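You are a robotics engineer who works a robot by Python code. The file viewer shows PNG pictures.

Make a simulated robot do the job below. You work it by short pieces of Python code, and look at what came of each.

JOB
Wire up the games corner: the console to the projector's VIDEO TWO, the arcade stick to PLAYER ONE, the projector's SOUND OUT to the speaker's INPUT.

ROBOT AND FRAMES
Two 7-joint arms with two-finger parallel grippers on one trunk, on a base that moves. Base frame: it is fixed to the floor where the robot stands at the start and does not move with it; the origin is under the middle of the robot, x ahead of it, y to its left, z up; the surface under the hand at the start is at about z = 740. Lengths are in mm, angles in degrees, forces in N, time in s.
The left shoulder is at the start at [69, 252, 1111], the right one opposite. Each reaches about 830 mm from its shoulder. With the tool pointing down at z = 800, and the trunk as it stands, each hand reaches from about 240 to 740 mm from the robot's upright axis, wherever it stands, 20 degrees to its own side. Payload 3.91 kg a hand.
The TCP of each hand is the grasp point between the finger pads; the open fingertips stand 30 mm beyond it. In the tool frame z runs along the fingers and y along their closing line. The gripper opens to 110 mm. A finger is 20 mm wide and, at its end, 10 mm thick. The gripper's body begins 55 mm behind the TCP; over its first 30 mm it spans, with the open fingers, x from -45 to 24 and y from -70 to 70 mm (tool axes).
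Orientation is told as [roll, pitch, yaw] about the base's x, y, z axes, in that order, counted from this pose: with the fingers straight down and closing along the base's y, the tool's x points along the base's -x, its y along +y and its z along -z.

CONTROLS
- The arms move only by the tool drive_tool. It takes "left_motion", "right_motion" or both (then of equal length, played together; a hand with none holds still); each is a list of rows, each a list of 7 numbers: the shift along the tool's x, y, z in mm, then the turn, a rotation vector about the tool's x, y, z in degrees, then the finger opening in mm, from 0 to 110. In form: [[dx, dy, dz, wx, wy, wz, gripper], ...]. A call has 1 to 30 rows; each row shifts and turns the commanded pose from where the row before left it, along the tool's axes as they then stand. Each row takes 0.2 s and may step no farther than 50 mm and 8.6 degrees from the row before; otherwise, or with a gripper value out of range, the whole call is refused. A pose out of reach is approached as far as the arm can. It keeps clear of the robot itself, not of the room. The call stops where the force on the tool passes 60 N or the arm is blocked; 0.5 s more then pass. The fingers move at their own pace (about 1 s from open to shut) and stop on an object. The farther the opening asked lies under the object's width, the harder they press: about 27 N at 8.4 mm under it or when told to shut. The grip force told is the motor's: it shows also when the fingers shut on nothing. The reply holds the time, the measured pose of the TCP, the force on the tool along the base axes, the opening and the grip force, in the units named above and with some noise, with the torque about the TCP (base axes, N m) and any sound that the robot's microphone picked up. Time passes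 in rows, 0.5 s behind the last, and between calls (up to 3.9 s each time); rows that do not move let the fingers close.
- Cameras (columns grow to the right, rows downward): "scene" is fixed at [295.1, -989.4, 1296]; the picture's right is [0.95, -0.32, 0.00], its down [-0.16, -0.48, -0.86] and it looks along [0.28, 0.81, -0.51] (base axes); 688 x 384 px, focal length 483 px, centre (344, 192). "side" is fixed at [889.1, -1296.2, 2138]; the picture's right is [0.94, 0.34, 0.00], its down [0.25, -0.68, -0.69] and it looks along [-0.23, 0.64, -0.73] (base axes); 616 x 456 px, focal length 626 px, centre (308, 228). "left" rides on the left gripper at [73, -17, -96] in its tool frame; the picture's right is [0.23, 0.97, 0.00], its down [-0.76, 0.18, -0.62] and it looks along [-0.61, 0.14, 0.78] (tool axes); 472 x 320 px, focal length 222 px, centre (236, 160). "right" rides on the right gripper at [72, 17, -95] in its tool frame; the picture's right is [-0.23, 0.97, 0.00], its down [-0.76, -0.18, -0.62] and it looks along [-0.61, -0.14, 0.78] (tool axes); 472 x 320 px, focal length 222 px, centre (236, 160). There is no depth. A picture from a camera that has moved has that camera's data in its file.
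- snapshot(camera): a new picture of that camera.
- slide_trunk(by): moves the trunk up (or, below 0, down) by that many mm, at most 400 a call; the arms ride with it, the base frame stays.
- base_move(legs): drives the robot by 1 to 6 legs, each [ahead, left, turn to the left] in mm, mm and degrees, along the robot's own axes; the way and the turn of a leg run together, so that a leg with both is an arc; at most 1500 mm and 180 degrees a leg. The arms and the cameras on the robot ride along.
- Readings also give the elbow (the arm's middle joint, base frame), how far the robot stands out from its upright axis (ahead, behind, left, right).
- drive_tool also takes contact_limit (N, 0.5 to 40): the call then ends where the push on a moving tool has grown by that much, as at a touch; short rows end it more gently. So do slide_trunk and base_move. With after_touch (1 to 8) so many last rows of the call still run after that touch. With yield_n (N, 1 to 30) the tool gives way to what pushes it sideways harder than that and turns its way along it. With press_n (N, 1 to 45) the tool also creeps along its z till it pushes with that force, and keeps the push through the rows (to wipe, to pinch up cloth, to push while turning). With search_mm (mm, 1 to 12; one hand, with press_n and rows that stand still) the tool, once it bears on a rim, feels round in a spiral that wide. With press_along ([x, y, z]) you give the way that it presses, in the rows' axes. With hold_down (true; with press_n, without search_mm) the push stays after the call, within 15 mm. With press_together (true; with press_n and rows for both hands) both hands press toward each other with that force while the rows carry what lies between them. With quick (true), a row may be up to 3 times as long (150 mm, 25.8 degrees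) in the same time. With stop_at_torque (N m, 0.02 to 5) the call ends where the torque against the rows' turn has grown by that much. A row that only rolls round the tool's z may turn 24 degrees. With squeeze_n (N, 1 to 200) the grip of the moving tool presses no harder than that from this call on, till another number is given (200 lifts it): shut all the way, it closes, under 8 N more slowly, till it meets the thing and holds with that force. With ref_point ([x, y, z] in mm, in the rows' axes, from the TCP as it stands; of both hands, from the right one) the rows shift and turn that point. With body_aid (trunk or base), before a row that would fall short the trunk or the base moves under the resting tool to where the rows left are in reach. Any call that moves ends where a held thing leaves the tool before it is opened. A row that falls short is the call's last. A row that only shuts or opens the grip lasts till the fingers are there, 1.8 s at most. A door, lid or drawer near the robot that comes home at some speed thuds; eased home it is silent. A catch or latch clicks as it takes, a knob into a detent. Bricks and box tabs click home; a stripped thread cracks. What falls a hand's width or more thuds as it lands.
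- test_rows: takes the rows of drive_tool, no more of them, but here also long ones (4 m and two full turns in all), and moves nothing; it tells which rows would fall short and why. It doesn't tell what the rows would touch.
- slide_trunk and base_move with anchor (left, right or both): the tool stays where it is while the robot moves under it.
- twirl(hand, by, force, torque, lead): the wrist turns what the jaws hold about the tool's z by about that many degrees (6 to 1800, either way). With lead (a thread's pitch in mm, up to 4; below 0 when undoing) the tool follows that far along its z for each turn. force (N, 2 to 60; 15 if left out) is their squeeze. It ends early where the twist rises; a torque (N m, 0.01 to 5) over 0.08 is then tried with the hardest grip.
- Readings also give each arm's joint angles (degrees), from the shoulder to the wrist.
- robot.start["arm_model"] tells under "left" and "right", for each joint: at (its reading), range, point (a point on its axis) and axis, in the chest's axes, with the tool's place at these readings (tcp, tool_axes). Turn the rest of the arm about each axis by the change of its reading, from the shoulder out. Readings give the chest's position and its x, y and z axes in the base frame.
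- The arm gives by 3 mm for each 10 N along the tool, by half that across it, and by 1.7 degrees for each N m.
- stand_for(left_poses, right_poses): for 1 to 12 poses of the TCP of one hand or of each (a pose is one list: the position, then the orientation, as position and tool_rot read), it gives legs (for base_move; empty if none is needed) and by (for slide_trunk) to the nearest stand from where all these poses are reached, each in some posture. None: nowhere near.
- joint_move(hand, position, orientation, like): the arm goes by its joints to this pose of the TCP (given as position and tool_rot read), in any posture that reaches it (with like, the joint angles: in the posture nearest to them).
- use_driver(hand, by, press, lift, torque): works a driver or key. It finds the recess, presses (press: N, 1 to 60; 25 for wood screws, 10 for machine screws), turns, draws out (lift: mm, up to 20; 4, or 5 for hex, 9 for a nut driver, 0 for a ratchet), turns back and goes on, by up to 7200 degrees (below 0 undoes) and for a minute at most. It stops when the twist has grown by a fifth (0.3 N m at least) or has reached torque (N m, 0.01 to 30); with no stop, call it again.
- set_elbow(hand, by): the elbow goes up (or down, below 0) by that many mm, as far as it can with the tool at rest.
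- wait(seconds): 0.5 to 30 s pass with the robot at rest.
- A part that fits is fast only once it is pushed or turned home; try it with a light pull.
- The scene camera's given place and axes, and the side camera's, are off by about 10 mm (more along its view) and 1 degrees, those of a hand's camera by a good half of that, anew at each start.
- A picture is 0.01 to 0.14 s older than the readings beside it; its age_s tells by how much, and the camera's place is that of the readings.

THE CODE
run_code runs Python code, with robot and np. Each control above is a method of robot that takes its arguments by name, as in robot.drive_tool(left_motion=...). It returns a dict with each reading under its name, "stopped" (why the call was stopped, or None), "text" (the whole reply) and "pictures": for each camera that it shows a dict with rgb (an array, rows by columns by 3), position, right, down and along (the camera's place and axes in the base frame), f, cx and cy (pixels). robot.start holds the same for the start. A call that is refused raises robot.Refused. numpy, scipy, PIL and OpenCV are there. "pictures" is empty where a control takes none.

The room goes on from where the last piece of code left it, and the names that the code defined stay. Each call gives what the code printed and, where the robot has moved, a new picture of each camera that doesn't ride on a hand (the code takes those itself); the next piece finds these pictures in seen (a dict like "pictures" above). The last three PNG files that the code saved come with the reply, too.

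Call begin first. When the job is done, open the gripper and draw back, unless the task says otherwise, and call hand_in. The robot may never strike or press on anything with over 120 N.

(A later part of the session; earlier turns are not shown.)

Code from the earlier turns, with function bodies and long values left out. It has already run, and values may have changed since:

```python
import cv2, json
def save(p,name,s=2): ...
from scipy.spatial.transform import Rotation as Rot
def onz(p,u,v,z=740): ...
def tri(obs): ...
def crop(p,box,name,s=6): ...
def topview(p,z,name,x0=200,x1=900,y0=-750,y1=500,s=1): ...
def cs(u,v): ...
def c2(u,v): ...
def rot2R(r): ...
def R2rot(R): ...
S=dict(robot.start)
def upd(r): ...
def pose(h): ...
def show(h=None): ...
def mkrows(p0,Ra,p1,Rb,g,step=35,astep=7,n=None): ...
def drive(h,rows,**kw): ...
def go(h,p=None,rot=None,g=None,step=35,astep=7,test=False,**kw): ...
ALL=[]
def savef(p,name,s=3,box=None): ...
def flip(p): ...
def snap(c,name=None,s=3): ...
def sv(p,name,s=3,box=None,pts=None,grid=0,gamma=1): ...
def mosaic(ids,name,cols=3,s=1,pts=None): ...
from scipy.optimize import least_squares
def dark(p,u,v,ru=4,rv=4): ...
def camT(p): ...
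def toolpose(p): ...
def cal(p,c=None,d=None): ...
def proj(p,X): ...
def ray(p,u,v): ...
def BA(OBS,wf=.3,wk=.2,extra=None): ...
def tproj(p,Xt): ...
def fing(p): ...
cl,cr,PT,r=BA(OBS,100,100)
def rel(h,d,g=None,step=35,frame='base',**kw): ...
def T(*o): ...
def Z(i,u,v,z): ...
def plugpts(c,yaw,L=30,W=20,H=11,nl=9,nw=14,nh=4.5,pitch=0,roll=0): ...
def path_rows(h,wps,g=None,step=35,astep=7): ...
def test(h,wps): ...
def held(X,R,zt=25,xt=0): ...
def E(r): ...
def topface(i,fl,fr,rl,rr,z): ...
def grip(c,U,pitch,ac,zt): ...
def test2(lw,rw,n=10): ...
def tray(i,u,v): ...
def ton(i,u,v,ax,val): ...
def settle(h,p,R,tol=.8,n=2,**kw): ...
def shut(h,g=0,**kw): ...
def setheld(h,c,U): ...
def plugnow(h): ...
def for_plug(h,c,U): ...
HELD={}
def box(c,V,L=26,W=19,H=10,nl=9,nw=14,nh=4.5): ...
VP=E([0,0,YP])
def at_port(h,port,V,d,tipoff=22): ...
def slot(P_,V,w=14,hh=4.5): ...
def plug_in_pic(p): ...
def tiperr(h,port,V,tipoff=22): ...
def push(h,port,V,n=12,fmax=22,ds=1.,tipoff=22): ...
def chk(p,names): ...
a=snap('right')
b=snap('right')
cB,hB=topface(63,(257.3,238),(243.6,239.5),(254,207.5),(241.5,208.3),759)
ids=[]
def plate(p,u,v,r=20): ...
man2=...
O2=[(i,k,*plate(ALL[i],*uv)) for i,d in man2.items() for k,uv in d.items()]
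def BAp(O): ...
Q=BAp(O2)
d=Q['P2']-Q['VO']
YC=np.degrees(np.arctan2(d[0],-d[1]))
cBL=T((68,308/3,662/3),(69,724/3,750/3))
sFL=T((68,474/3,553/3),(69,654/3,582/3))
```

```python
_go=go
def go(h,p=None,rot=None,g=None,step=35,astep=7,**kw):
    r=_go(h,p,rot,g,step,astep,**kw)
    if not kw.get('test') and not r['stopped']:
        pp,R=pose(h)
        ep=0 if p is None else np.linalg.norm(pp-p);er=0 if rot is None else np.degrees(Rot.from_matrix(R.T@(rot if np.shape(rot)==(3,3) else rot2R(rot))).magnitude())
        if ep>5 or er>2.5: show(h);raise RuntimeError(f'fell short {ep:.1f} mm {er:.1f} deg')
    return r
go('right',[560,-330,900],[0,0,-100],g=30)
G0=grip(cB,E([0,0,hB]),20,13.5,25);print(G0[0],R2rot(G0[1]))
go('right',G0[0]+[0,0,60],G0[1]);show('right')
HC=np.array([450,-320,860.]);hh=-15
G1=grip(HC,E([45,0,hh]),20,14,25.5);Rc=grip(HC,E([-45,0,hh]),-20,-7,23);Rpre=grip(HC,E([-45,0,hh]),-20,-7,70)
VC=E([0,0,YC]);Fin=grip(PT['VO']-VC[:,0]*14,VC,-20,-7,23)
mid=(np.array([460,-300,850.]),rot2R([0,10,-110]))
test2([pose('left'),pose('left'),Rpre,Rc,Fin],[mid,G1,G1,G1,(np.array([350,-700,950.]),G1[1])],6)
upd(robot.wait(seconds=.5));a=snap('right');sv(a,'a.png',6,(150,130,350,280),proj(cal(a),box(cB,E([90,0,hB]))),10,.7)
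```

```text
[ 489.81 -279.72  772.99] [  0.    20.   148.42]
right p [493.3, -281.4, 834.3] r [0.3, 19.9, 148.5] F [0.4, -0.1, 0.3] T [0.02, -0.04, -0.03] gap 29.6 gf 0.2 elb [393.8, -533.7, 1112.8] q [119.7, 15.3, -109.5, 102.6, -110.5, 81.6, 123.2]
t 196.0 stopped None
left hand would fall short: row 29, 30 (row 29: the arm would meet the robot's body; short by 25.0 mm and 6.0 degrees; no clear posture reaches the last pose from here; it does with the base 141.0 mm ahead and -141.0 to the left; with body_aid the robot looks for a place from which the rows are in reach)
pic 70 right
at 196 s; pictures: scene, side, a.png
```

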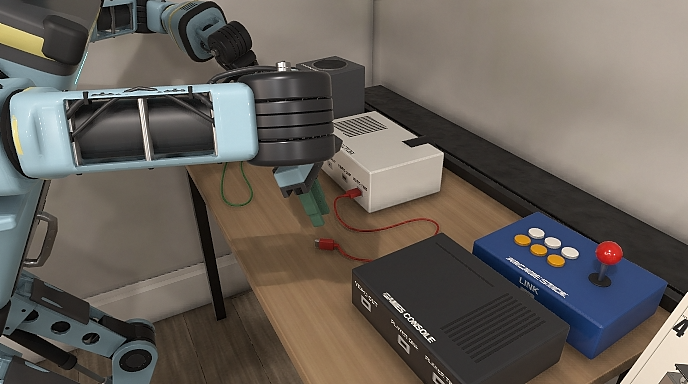

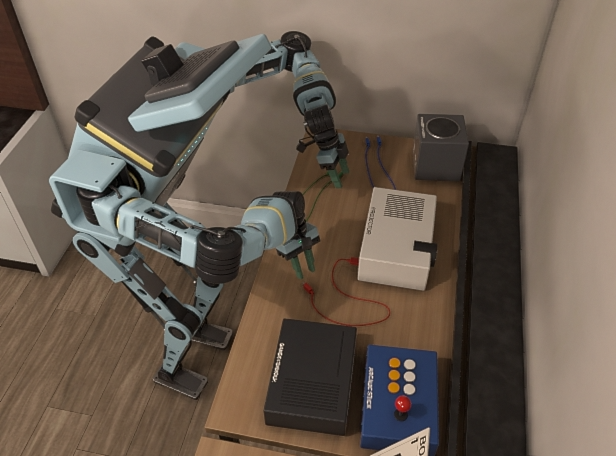

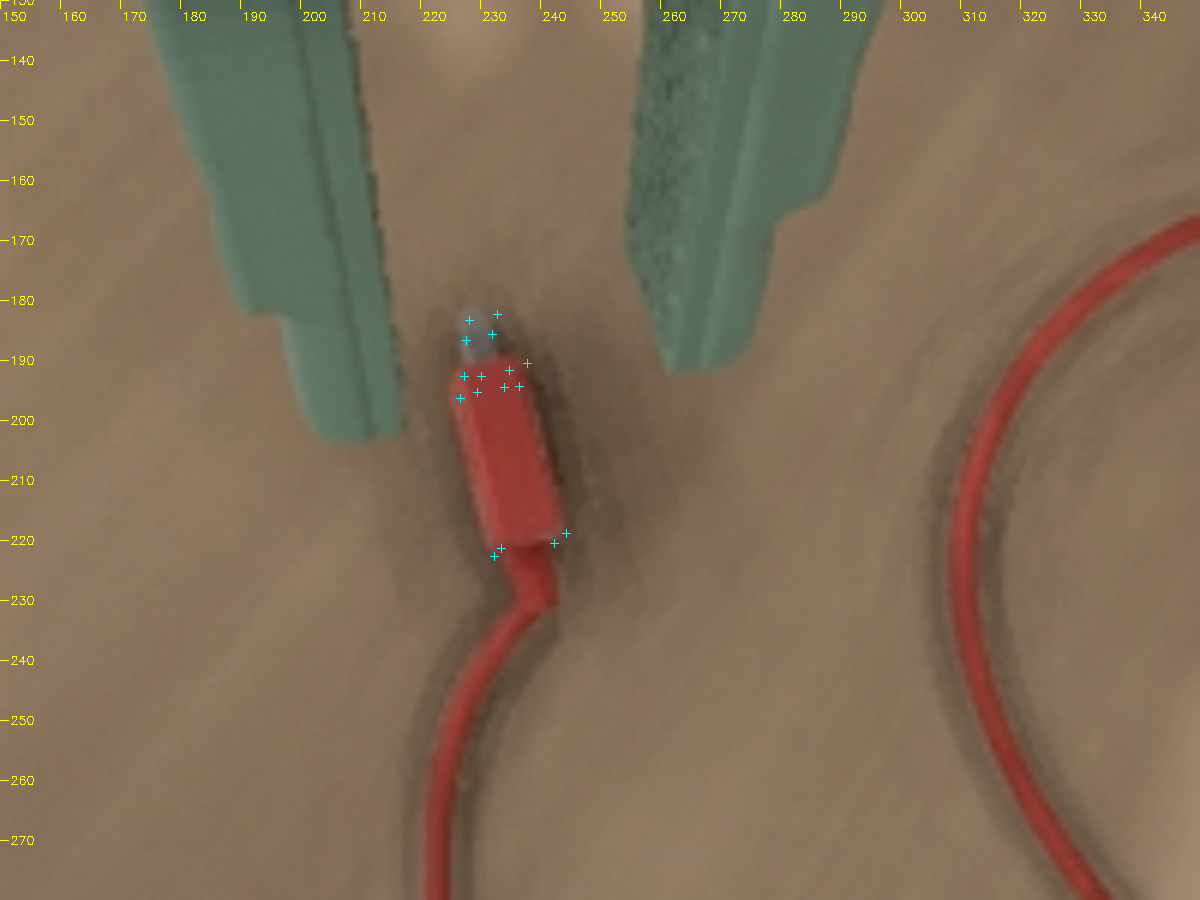

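```python
r=upd(robot.base_move(legs=[[10,-170,0]],anchor='both'));show();print(S['robot x, y, heading'])
HC=np.array([450,-360,865.]);hh=-15
G1=grip(HC,E([45,0,hh]),20,14,25.5);Rc=grip(HC,E([-45,0,hh]),-20,-7,23);Rpre=grip(HC,E([-45,0,hh]),-20,-7,70)
test2([pose('left'),pose('left'),Rpre,Rc,Fin],[mid,G1,G1,G1,(np.array([400,-750,950.]),G1[1])],6)
upd(robot.wait(seconds=.5));a=snap('right');sv(a,'a.png',6,(150,130,350,280),proj(cal(a),box(cB,E([90,0,hB]))),10,.7)
b=snap('left');chk(b,['SI'])
```

```text
left p [480.1, 60.5, 880.5] r [-0.1, -20.1, 0.1] F [-0.8, 0.7, 0.3] T [0.0, 0.0, 0.01] gap 60.0 gf 0.1 elb [137.4, 186.9, 1106.6] q [108.6, 84.8, -89.5, 114.8, -105.9, 64.6, -146.3]
right p [493.7, -281.5, 834.4] r [0.3, 20.0, 148.7] F [-0.9, 0.3, -0.2] T [0.0, 0.02, -0.02] gap 29.6 gf 0.1 elb [394.4, -541.2, 1093.4] q [116.1, -12.9, -105.5, 74.5, -105.6, 85.3, 121.8]
t 200.8 stopped None
[7.5, -391.5, -0.4]
every row is in reach
pic 71 right
pic 72 left
SI [267.74 191.32] [ 0.28 -0.18]
at 201 s; pictures: scene, side, a.png
```

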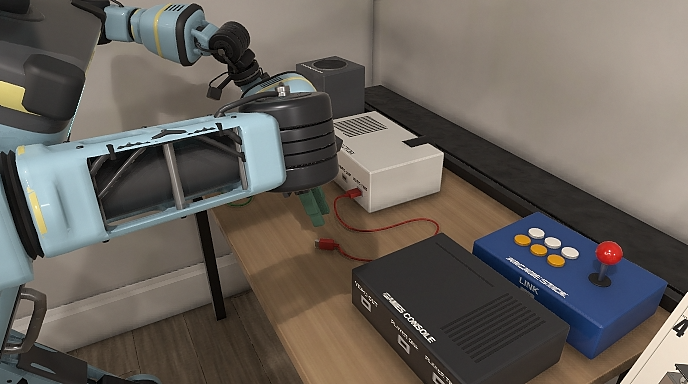

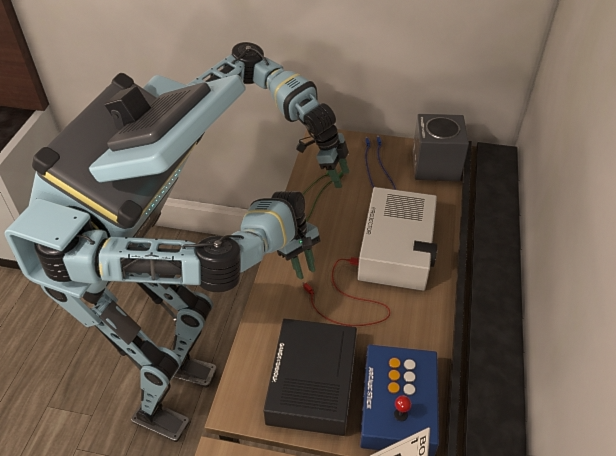

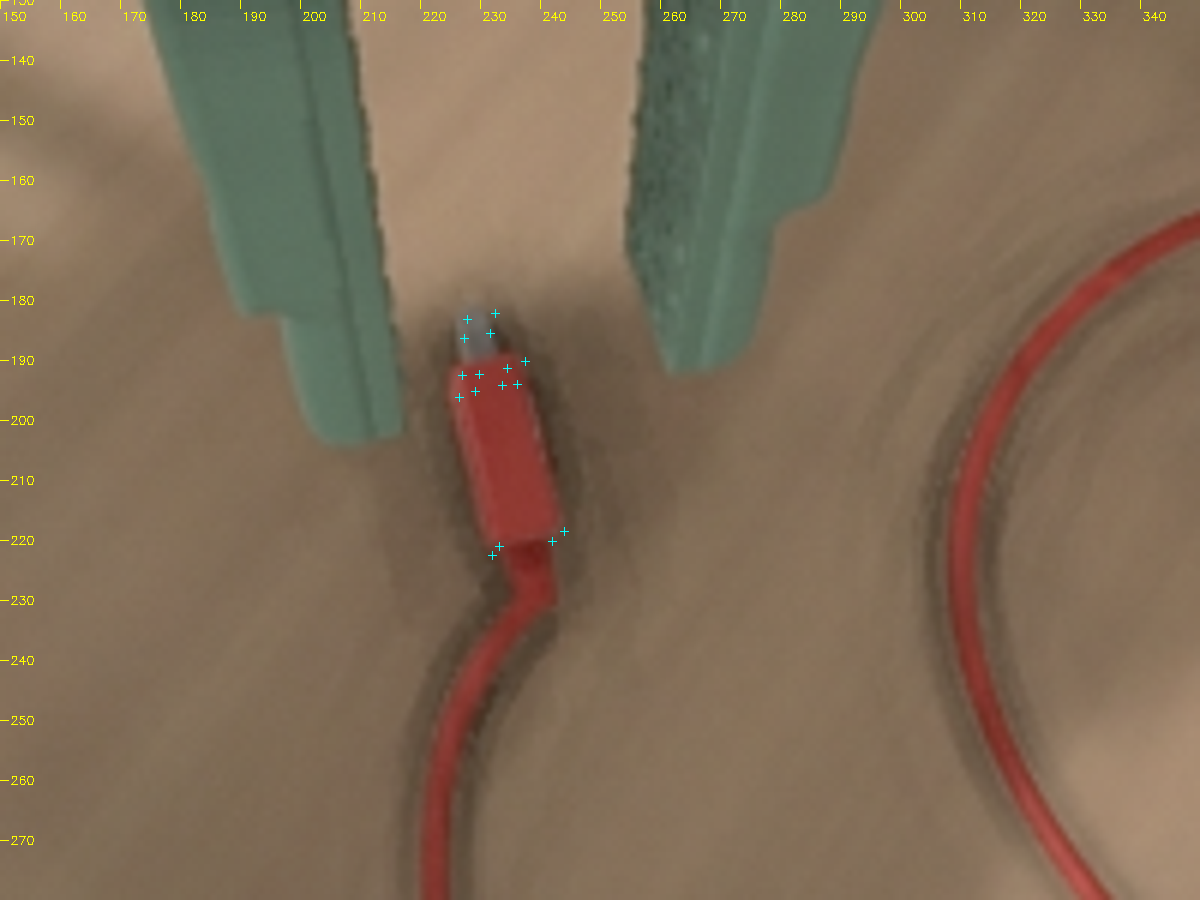

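```python
cB2,hB2=topface(71,(225.5,191.3),(236.8,189),(231,221.3),(243.5,219),759);cB2[2]=749.5
cB=(cB+cB2)/2
G0=grip(cB,E([0,0,hB]),20,13.5,25)
go('right',G0[0]+[0,0,22],G0[1]);go('right',*G0,step=4,contact_limit=4)
shut('right');setheld('right',cB,E([0,0,hB]));print(HELD['right'][0])
rel('right',[-10,0,60])
go('right',*for_plug('right',[440,-310,840],E([0,0,-110])))
go('right',*for_plug('right',[440,-350,860],E([0,0,-40])))
go('right',*for_plug('right',HC,E([45,0,hh])))
c,U=plugnow('right');V=U@E([-90,0,0])
Rpre=grip(c,V,-20,-7,68)
go('left',Rpre[0]+[0,80,30],Rpre[1],g=34);go('left',*Rpre,contact_limit=5);upd(robot.wait(seconds=.5));show()
a=snap('right');b=snap('left')
sv(a,'a.png',6,(150,110,350,260),proj(cal(a),box(c,V)),10,.7);sv(b,'b.png',6,(150,110,350,260),proj(cal(b),box(c,V)),10,.7)
```

```text
c [ 507.56 -291.82  759.  ] h 147.5 L 27.4 W 10.7 11.3
right gap 10.0 gf 26.6
[11.01  0.   29.11]
left p [432.5, -308.7, 909.5] r [-47.2, -14.3, -0.4] F [-0.4, 0.2, -0.5] T [-0.02, -0.01, 0.03] gap 33.9 gf 0.1 elb [285.2, 114.3, 1061.7] q [105.5, 55.7, -89.3, 128.8, -97.7, 37.9, -115.9]
right p [466.6, -383.0, 880.6] r [46.5, 13.9, -1.1] F [0.3, -0.2, 0.2] T [-0.01, -0.03, -0.01] gap 10.0 gf 26.7 elb [362.6, -798.5, 1022.2] q [101.7, 32.4, -85.1, 103.0, -74.4, 49.8, -114.7]
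t 220.4 stopped None
pic 73 right
pic 74 left
at 220 s; pictures: scene, side, a.png, b.png
```

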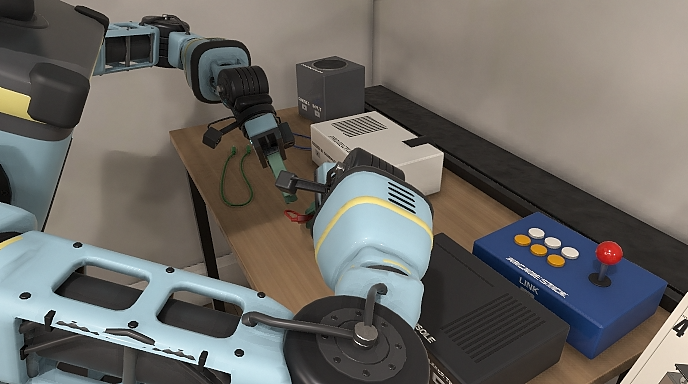

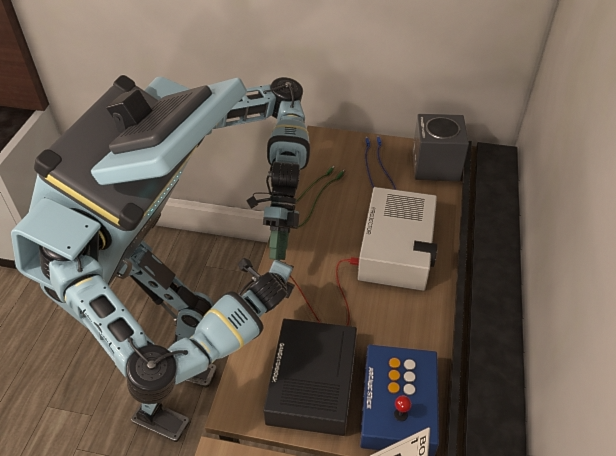

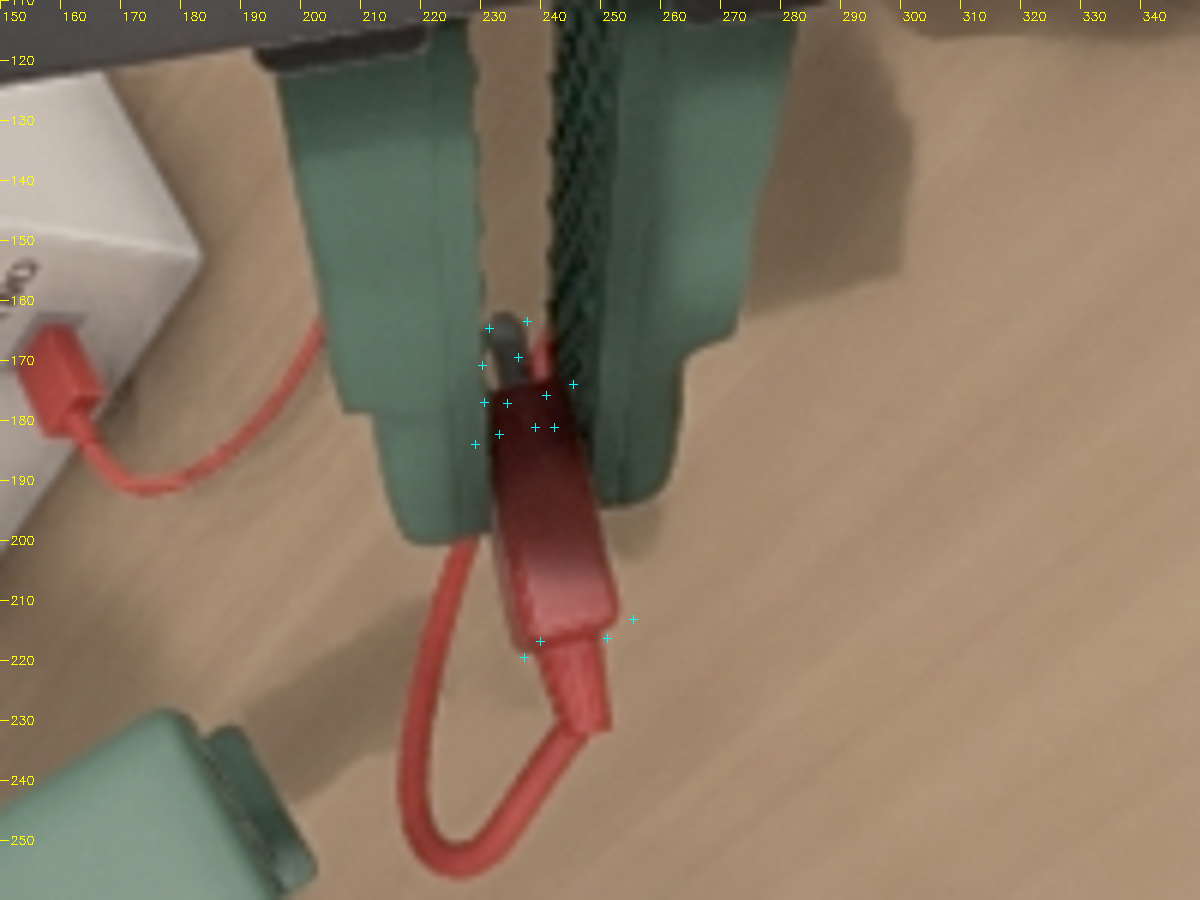

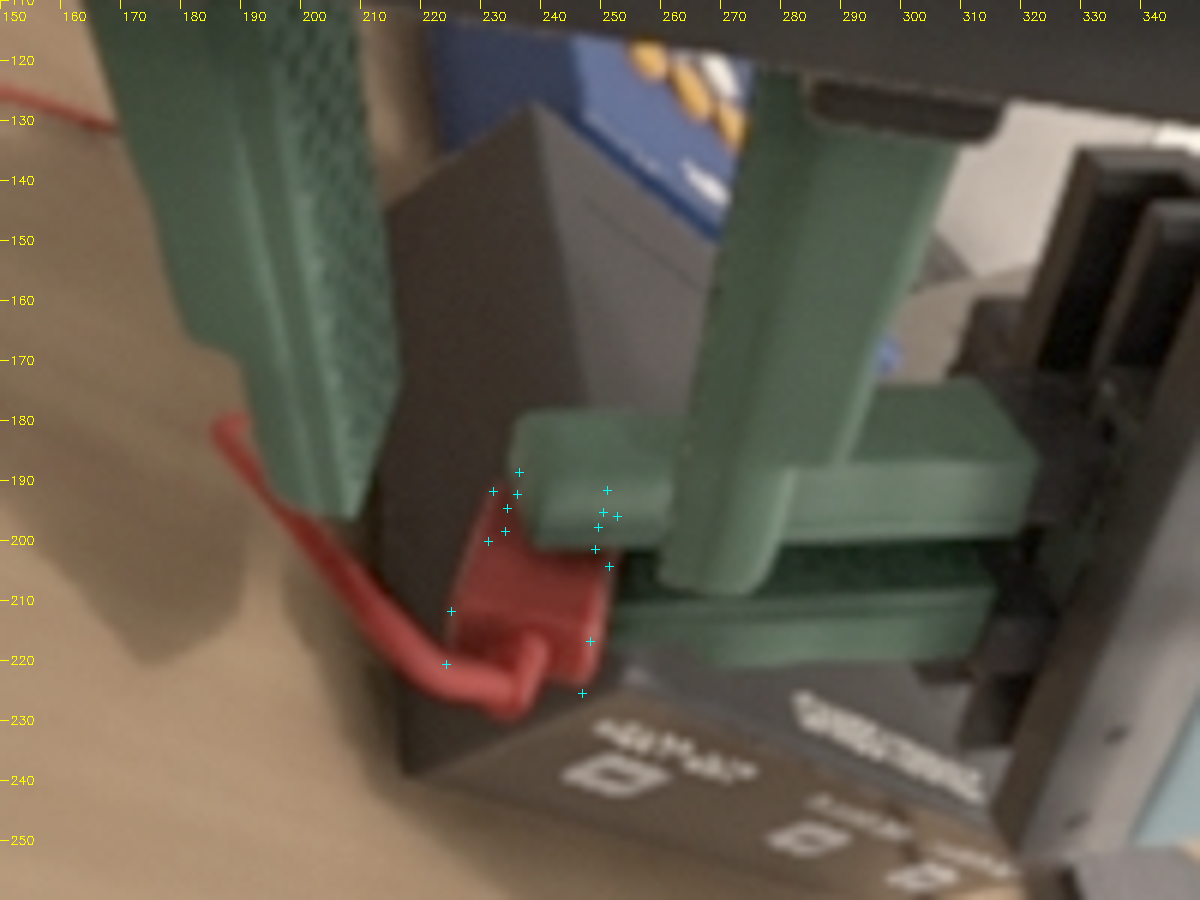

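```python
c,U=plugnow('right');V=U@E([-90,0,0]);c=c+V[:,0]*.8
Rc=grip(c,V,-20,-9,22.5)
go('left',*Rc,g=29,step=5,contact_limit=4);upd(robot.wait(seconds=.5));show();print(Rc[0])
a=snap('right');b=snap('left')
sv(a,'a.png',6,(150,130,350,280),proj(cal(a),box(c,V)),10,.7);sv(b,'b.png',6,(150,110,350,260),proj(cal(b),box(c,V)),10,.7)
```

```text
left p [439.6, -344.1, 878.3] r [-46.5, -14.1, -0.8] F [0.9, 0.7, 0.6] T [0.0, -0.03, 0.01] gap 29.0 gf 0.2 elb [309.9, 87.0, 1036.1] q [102.1, 48.2, -90.4, 124.5, -105.8, 37.6, -110.3]
right p [466.5, -383.0, 880.5] r [46.5, 13.8, -0.9] F [0.7, -0.9, -1.1] T [0.02, -0.01, 0.01] gap 10.0 gf 27.1 elb [362.6, -798.5, 1022.2] q [101.7, 32.4, -85.1, 103.0, -74.4, 49.8, -114.7]
t 223.3 stopped None
[ 440.03 -343.02  878.72]
pic 75 right
pic 76 left
at 223 s; pictures: scene, side, a.png, b.png
```

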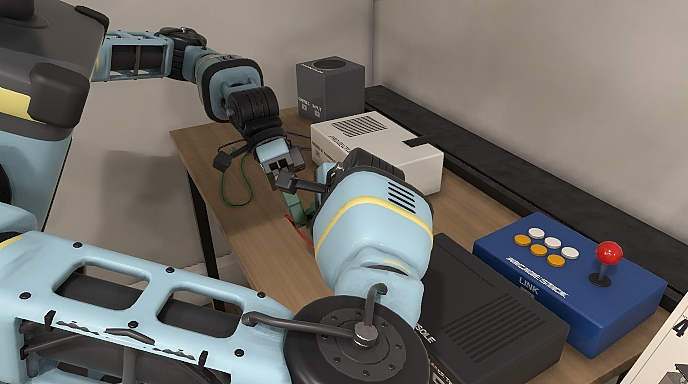

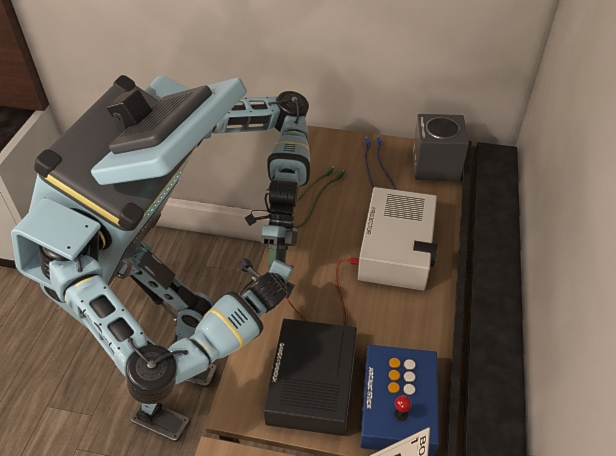

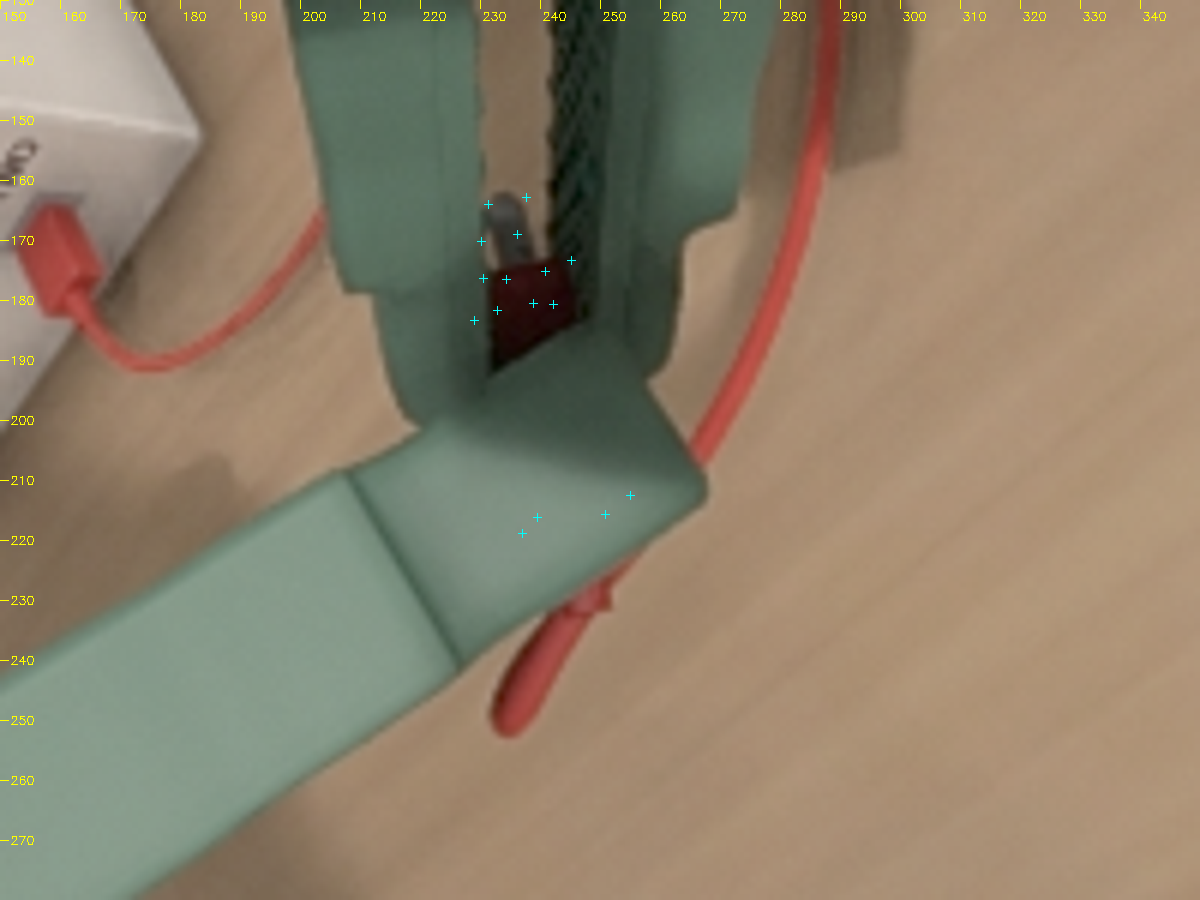

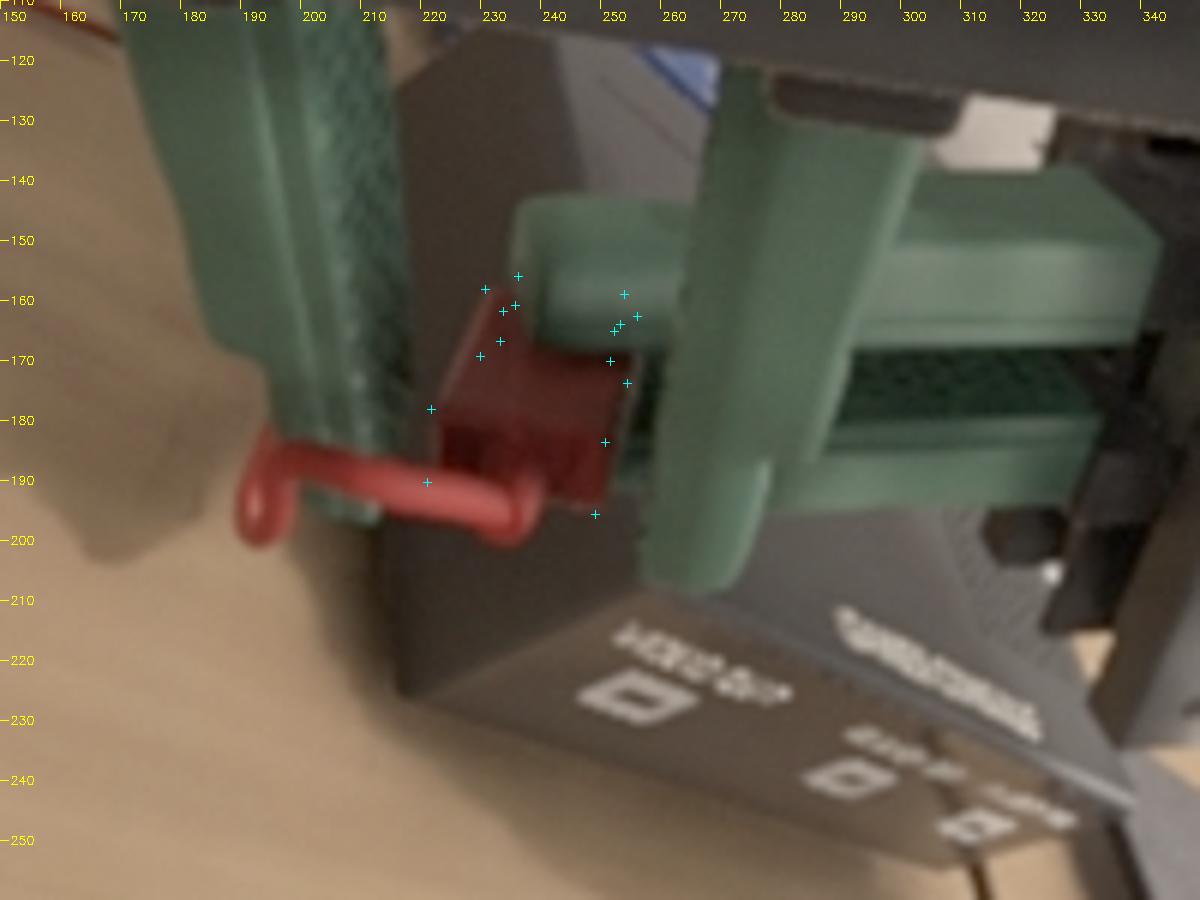

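```python
shut('left');show();setheld('left',c,V);print(HELD['left'][0])
shut('right',22);rel('right',[0,0,-45],frame='tool',step=8,contact_limit=5);upd(robot.wait(seconds=.5))
a=snap('right');b=snap('left');c,V=plug_in_pic(b)
sv(a,'a.png',8,(180,170,300,270),proj(cal(a),box(c,V)),10,.7);sv(b,'b.png',9,(180,120,300,220),proj(cal(b),box(c,V)),10,.7)
go('right',[450,-560,940],[30,0,0],g=60);go('right',[440,-740,930],[0,-10,10])
go('left',*for_plug('left',[430,-440,830],VC))
go('left',*at_port('left',PT['VO'],VC,18),step=20,contact_limit=5)
e,p=tiperr('left',PT['VO'],VC);show()
sv(p,'c.png',9,(180,120,300,220),proj(cal(p),np.vstack([box(*plug_in_pic(p))[:8],slot(PT['VO'],VC)])),10,.7)
```

```text
left gap 18.9 gf 27.4
left p [439.6, -344.2, 878.5] r [-46.5, -14.1, -0.8] F [1.2, -0.3, 0.4] T [-0.04, 0.01, -0.02] gap 18.9 gf 27.4 elb [309.9, 87.0, 1036.1] q [102.1, 48.2, -90.4, 124.5, -105.8, 37.6, -110.3]
right p [466.6, -382.8, 880.3] r [46.5, 13.9, -1.0] F [0.8, 0.7, 0.1] T [0.03, -0.03, 0.0] gap 10.0 gf 27.4 elb [363.7, -798.6, 1022.5] q [101.7, 32.4, -85.2, 103.0, -74.5, 49.8, -114.7]
t 223.9 stopped None
[-8.95  0.   24.62]
right gap 21.8 gf 0.0
pic 77 right
pic 78 left
pic 79 left
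tip err [-18.76   0.14   1.27] ang [ 0.03 -0.05  0.27]
left p [450.6, -503.0, 799.5] r [0.3, -20.0, 11.7] F [0.2, -0.7, 0.4] T [-0.01, 0.02, 0.01] gap 18.9 gf 27.0 elb [395.2, -213.6, 1031.0] q [105.6, -7.3, -100.4, 87.5, -121.7, 88.1, -69.3]
right p [441.9, -739.1, 928.9] r [-0.1, -9.8, 9.8] F [0.5, 0.1, -0.1] T [0.02, -0.02, -0.03] gap 59.7 gf 0.0 elb [188.1, -958.8, 1109.7] q [115.7, 75.8, -85.5, 125.8, -96.3, 84.1, -139.7]
t 237.3 stopped None
at 237 s; pictures: scene, side, a.png, b.png, c.png
```

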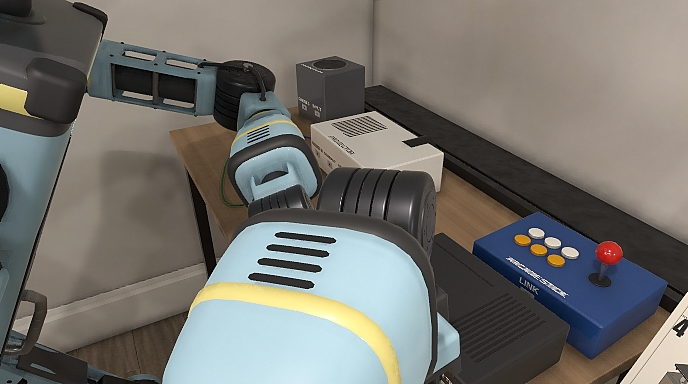

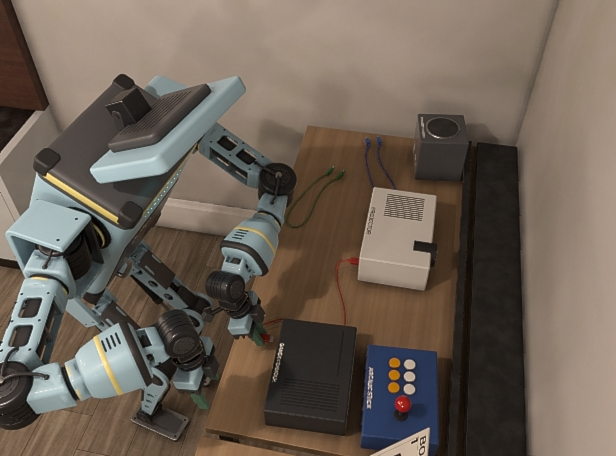

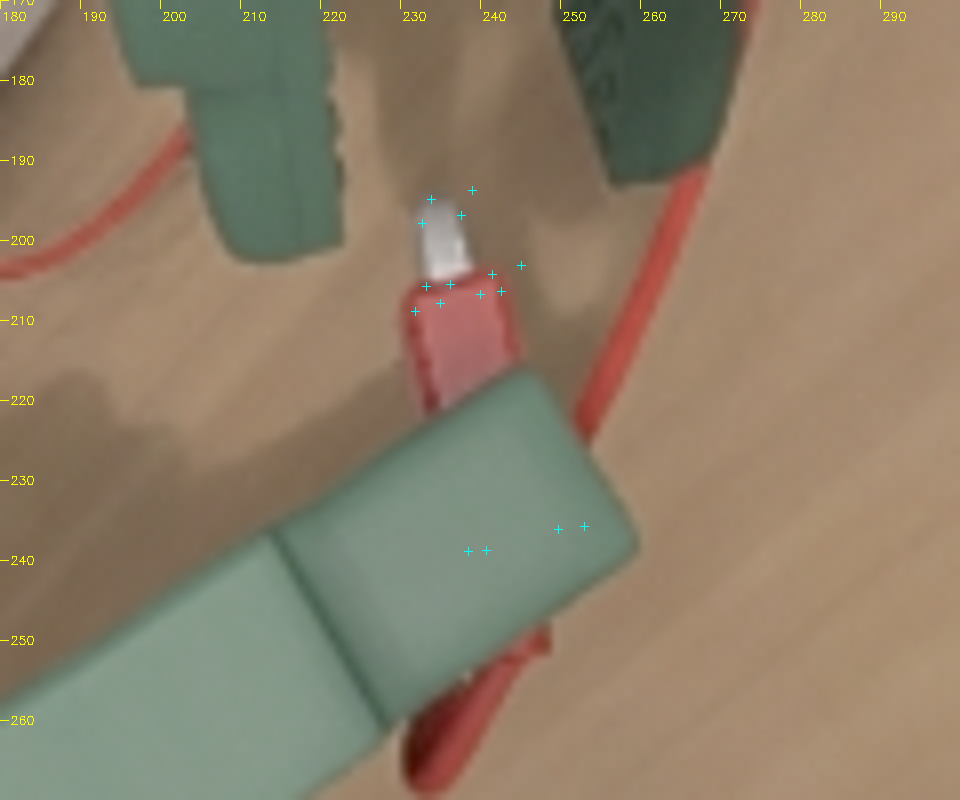

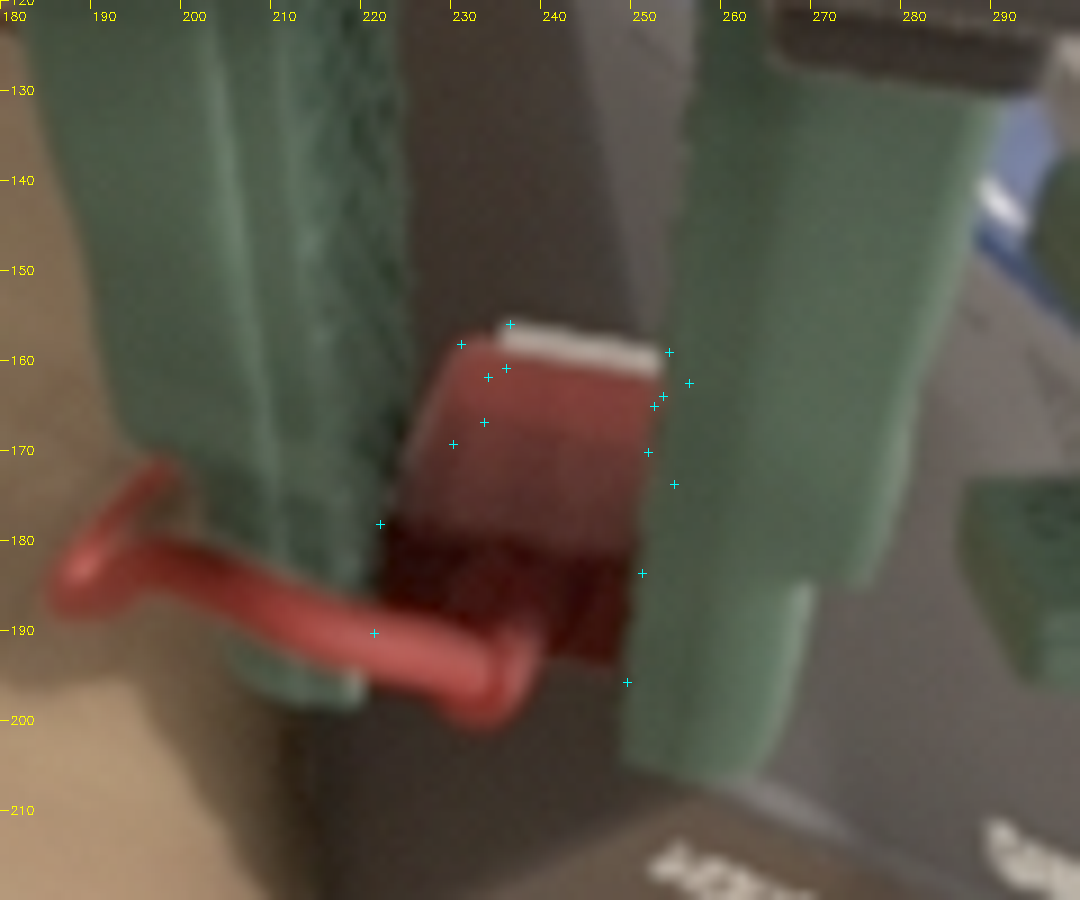

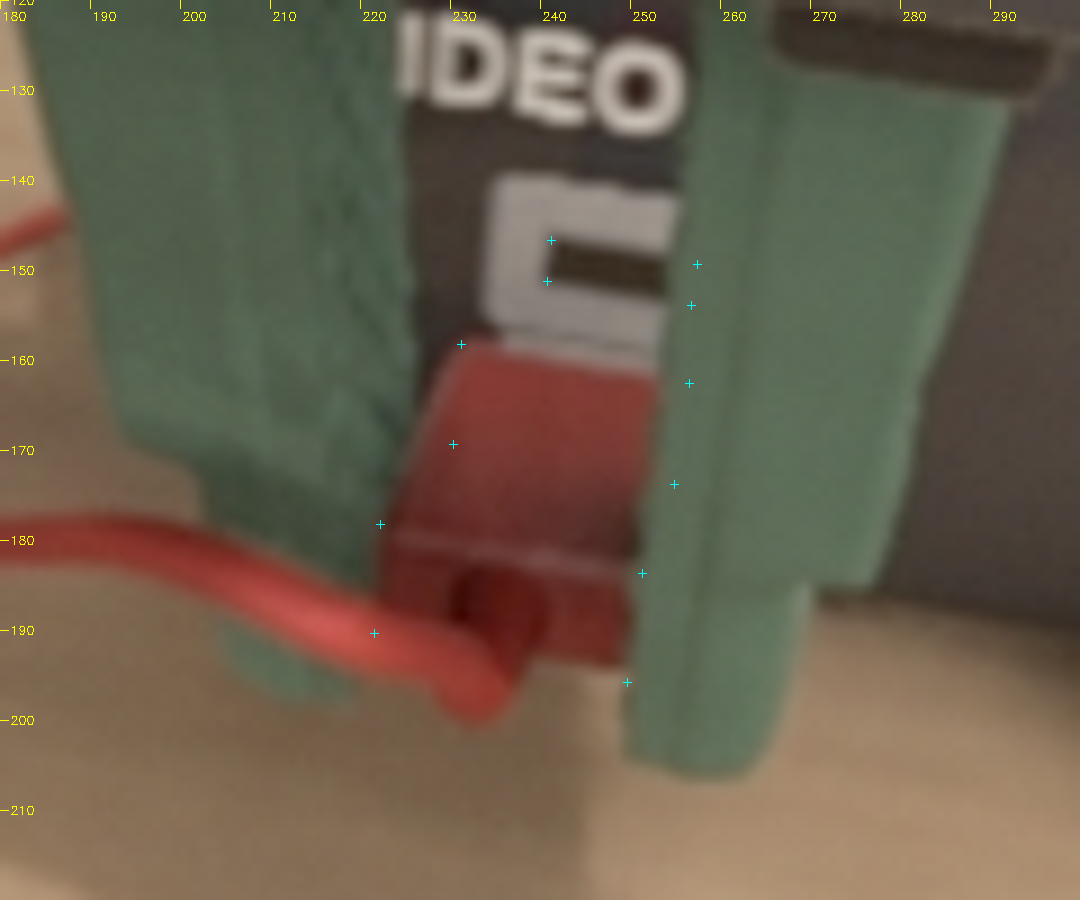

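```python
HELD['left']=(HELD['left'][0]+HELD['left'][1]@np.array([0,.3,.7]),HELD['left'][1])
def enter(h,port,V,tipoff=22,lim=7,deep=9):
    e,p=tiperr(h,port,V,tipoff)
    rel(h,V@np.array([-e[0]-8,-e[1],-e[2]]),step=5);e1,p=tiperr(h,port,V,tipoff)
    rel(h,V@np.array([-e1[0]-4,-.6*e1[1],-.6*e1[2]]),step=5);e,p=tiperr(h,port,V,tipoff)
    r=rel(h,V@np.array([-e[0]+deep,0,0]),step=.7,contact_limit=lim);print([l for l in r['text'].split('\n') if 'heard' in l]);e,p=tiperr(h,port,V,tipoff);print('F',V.T@np.array(S[h+'_contact_force']));return e,p
e,p=enter('left',PT['VO'],VC)
sv(p,'a.png',9,(180,120,300,220),proj(cal(p),slot(PT['VO'],VC)),10,.7)
if e[0]>1.5: push('left',PT['VO'],VC,n=14,fmax=14)
e,p=tiperr('left',PT['VO'],VC)
sv(p,'b.png',3,None,proj(cal(p),[PT['P1'],PT['P2']]),10,.7)
```

```text
pic 80 left
tip err [-18.66   0.49   2.03] ang [ 0.03 -0.05  0.28]
pic 81 left
tip err [-7.71 -1.46 -0.74] ang [ 0.03 -0.11  0.24]
pic 82 left
tip err [-4.87  0.27 -0.01] ang [ 0.05 -0.09  0.32]
STOP: stopped in row 15 (left hand): the force on the tool changed by as much as was asked; the commanded pose now lies on the row's line, as far along as the tool got
[]
pic 83 left
tip err [1.85 0.7  1.24] ang [0.07 0.11 0.31]
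F [-0.04  0.31  2.1 ]
0 e [1.95 1.48 1.61] F [-2.63 -0.38  0.2 ] T [-0.01  0.01 -0.02] []
1 e [1.95 1.55 1.61] F [-1.65 -0.58  0.4 ] T [-0.01  0.01  0.01] []
2 e [1.86 1.61 1.54] F [-5.73 -0.05  1.9 ] T [-0.02  0.04  0.  ] []
3 e [1.91 1.61 1.48] F [-7.14  0.54  2.6 ] T [-0.01  0.04  0.01] []
4 e [2.19 1.58 1.51] F [-7.94  0.6   2.8 ] T [0.04 0.07 0.01] []
5 e [4.69 0.05 1.14] F [-10.15   2.28   2.9 ] T [0.04 0.1  0.13] []
6 e [4.93 0.11 1.04] F [-11.47   0.3   -0.1 ] T [-0.02  0.24 -0.02] []
7 e [ 4.73 -0.41  1.84] F [-12.19   2.29  -0.7 ] T [0.03 0.25 0.03] []
8 e [6.42 0.5  2.14] F [-8.16  0.55  1.6 ] T [0.01 0.11 0.01] []
9 e [ 7.37 -0.17  1.07] F [-9.29  1.49  2.3 ] T [0.05 0.12 0.06] ['heard: snap']
10 e [ 7.81 -0.19  1.04] F [-10.41   2.03   0.7 ] T [0.03 0.17 0.08] []
11 e [ 7.81 -0.19  1.04] F [-11.62   2.07   0.2 ] T [0.05 0.2  0.07] []
12 e [ 7.59 -0.63  0.74] F [-13.03   3.17   2.5 ] T [0.08 0.16 0.12] []
13 e [ 7.56 -0.63  0.67] F [-15.13   3.4    3.2 ] T [0.08 0.18 0.17] []
pic 84 left
tip err [ 7.25 -0.63  1.3 ] ang [-0.    0.59  0.12]
at 255 s; pictures: scene, side, a.png, b.png
```

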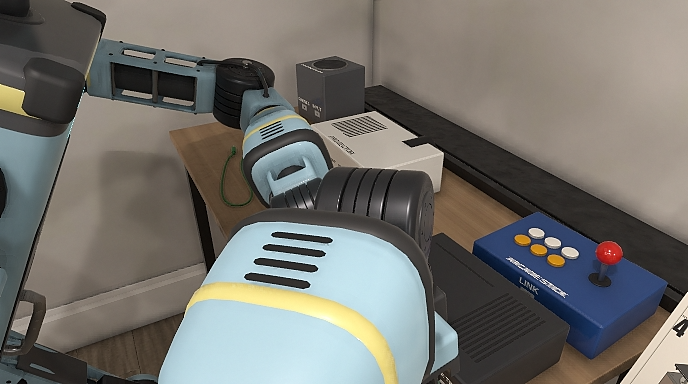

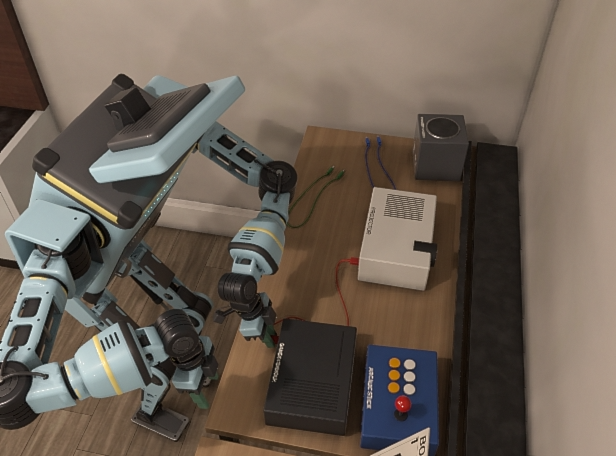

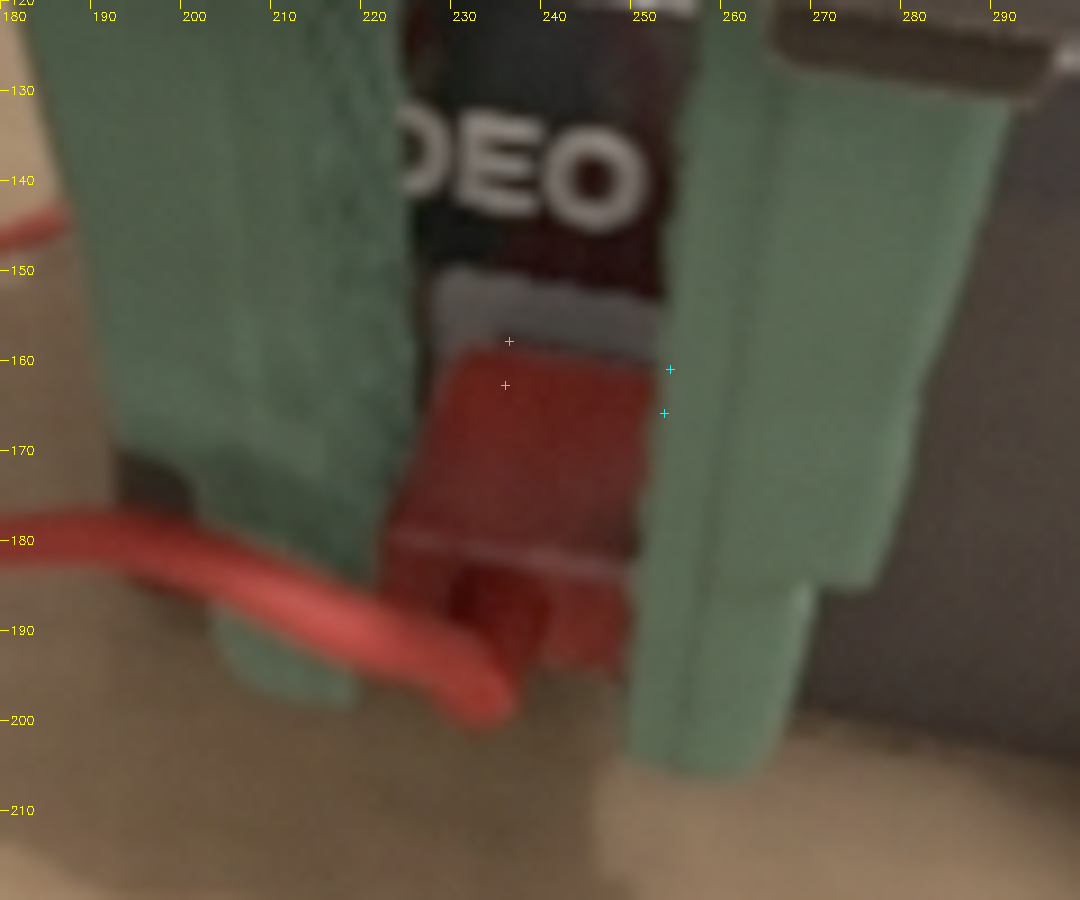

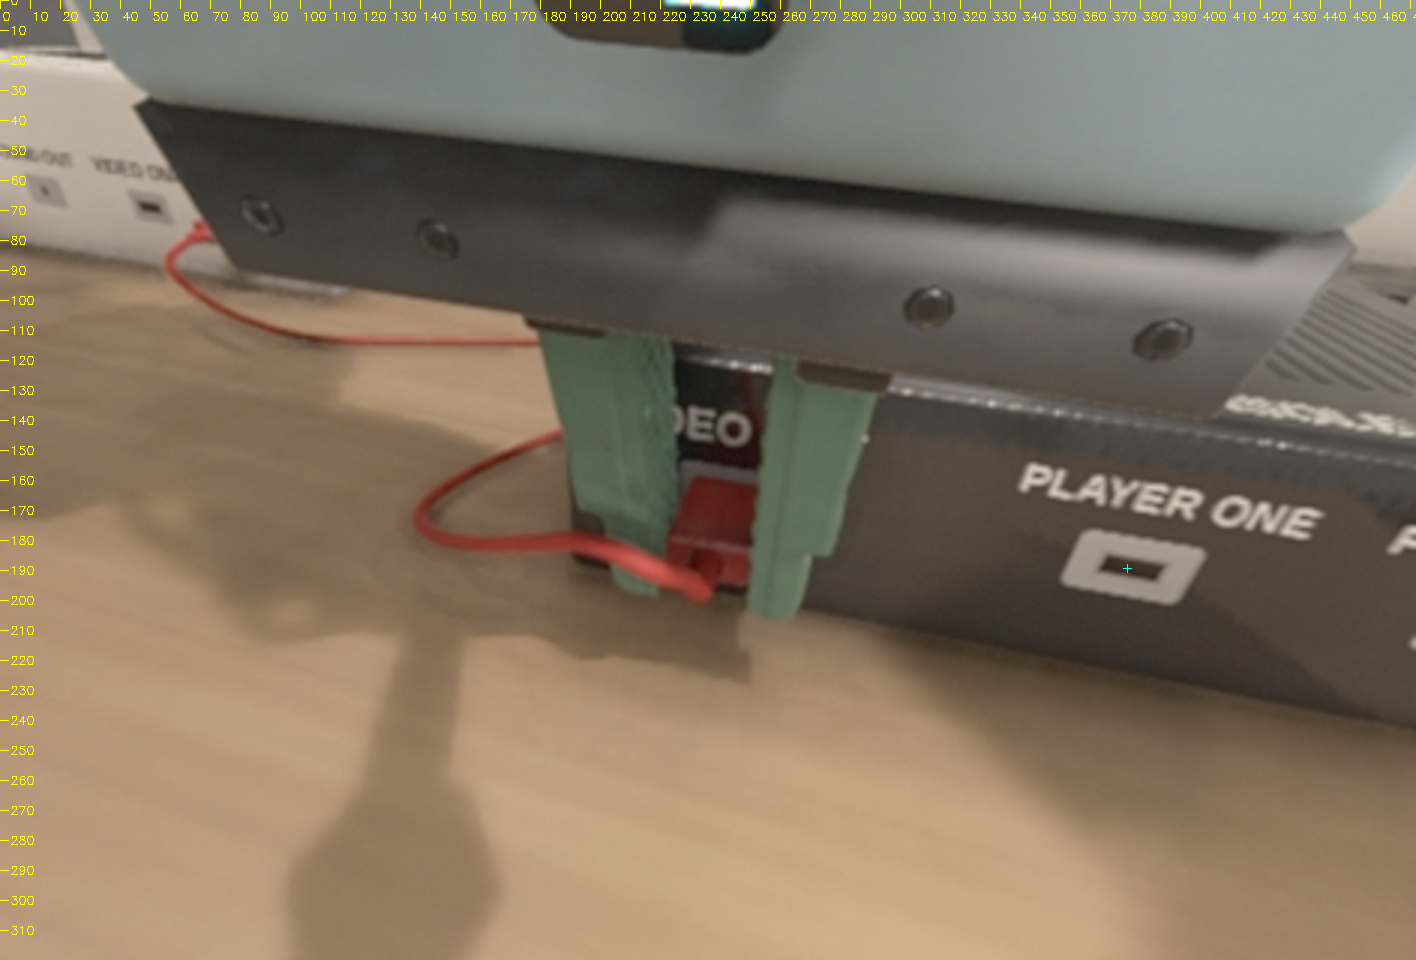

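```python
def finish(h,port,V,tipoff=22,g=30):
    print('pull');push(h,port,V,n=12,fmax=2.5,ds=-1,tipoff=tipoff)
    print('reseat');push(h,port,V,n=6,fmax=4,ds=1,tipoff=tipoff)
    shut(h,g);rel(h,[0,0,-45],frame='tool',step=6,contact_limit=5)
finish('left',PT['VO'],VC)
go('left',[440,-480,860],[0,-15,12],g=90);upd(robot.wait(seconds=.5));a=snap('left');sv(a,'a.png',3,gamma=.7)
```

```text
pull
0 e [ 7.56 -0.63  0.67] F [-15.77   4.25   2.1 ] T [0.1  0.19 0.16] []
1 e [ 7.59 -0.63  0.64] F [-13.12   3.7    2.3 ] T [0.09 0.17 0.13] []
2 e [ 7.53 -0.74  0.61] F [-9.22  2.81  2.5 ] T [0.04 0.07 0.11] []
3 e [ 7.56 -0.79  0.57] F [-7.02  0.62  2.3 ] T [0.05 0.05 0.05] []
4 e [ 7.58 -0.69  0.67] F [-4.81 -1.57  0.3 ] T [ 0.01  0.07 -0.01] []
5 e [ 7.56 -0.72  0.67] F [-5.29  0.06  0.3 ] T [0.02 0.08 0.06] []
6 e [ 7.63 -0.53  0.61] F [-3.01  1.74  2.9 ] T [-0.01 -0.03  0.06] []
7 e [ 7.63 -0.64  0.71] F [-0.47 -0.82  2.7 ] T [-0.01 -0.08  0.01] []
8 e [ 7.65 -0.66  0.71] F [ 2.42 -2.13 -0.2 ] T [-0.   -0.05 -0.05] []
9 e [ 7.59 -0.57  0.78] F [ 4.38 -2.02  0.8 ] T [-0.02 -0.1  -0.08] []
reseat
0 e [ 7.54 -0.6   0.64] F [ 4.06 -3.59 -0.2 ] T [-0.07 -0.05 -0.09] []
1 e [ 7.6  -0.69  0.75] F [ 1.29 -0.67  0.9 ] T [-0.04 -0.03 -0.03] []
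2 e [ 7.63 -0.6   0.71] F [-1.75  2.4  -0.1 ] T [0.03 0.01 0.03] []
3 e [ 7.6  -0.6   0.64] F [-4.6   1.45  0.2 ] T [0.03 0.05 0.04] []
left gap 29.9 gf 0.1
pic 85 left
at 269 s; pictures: scene, side, a.png
```

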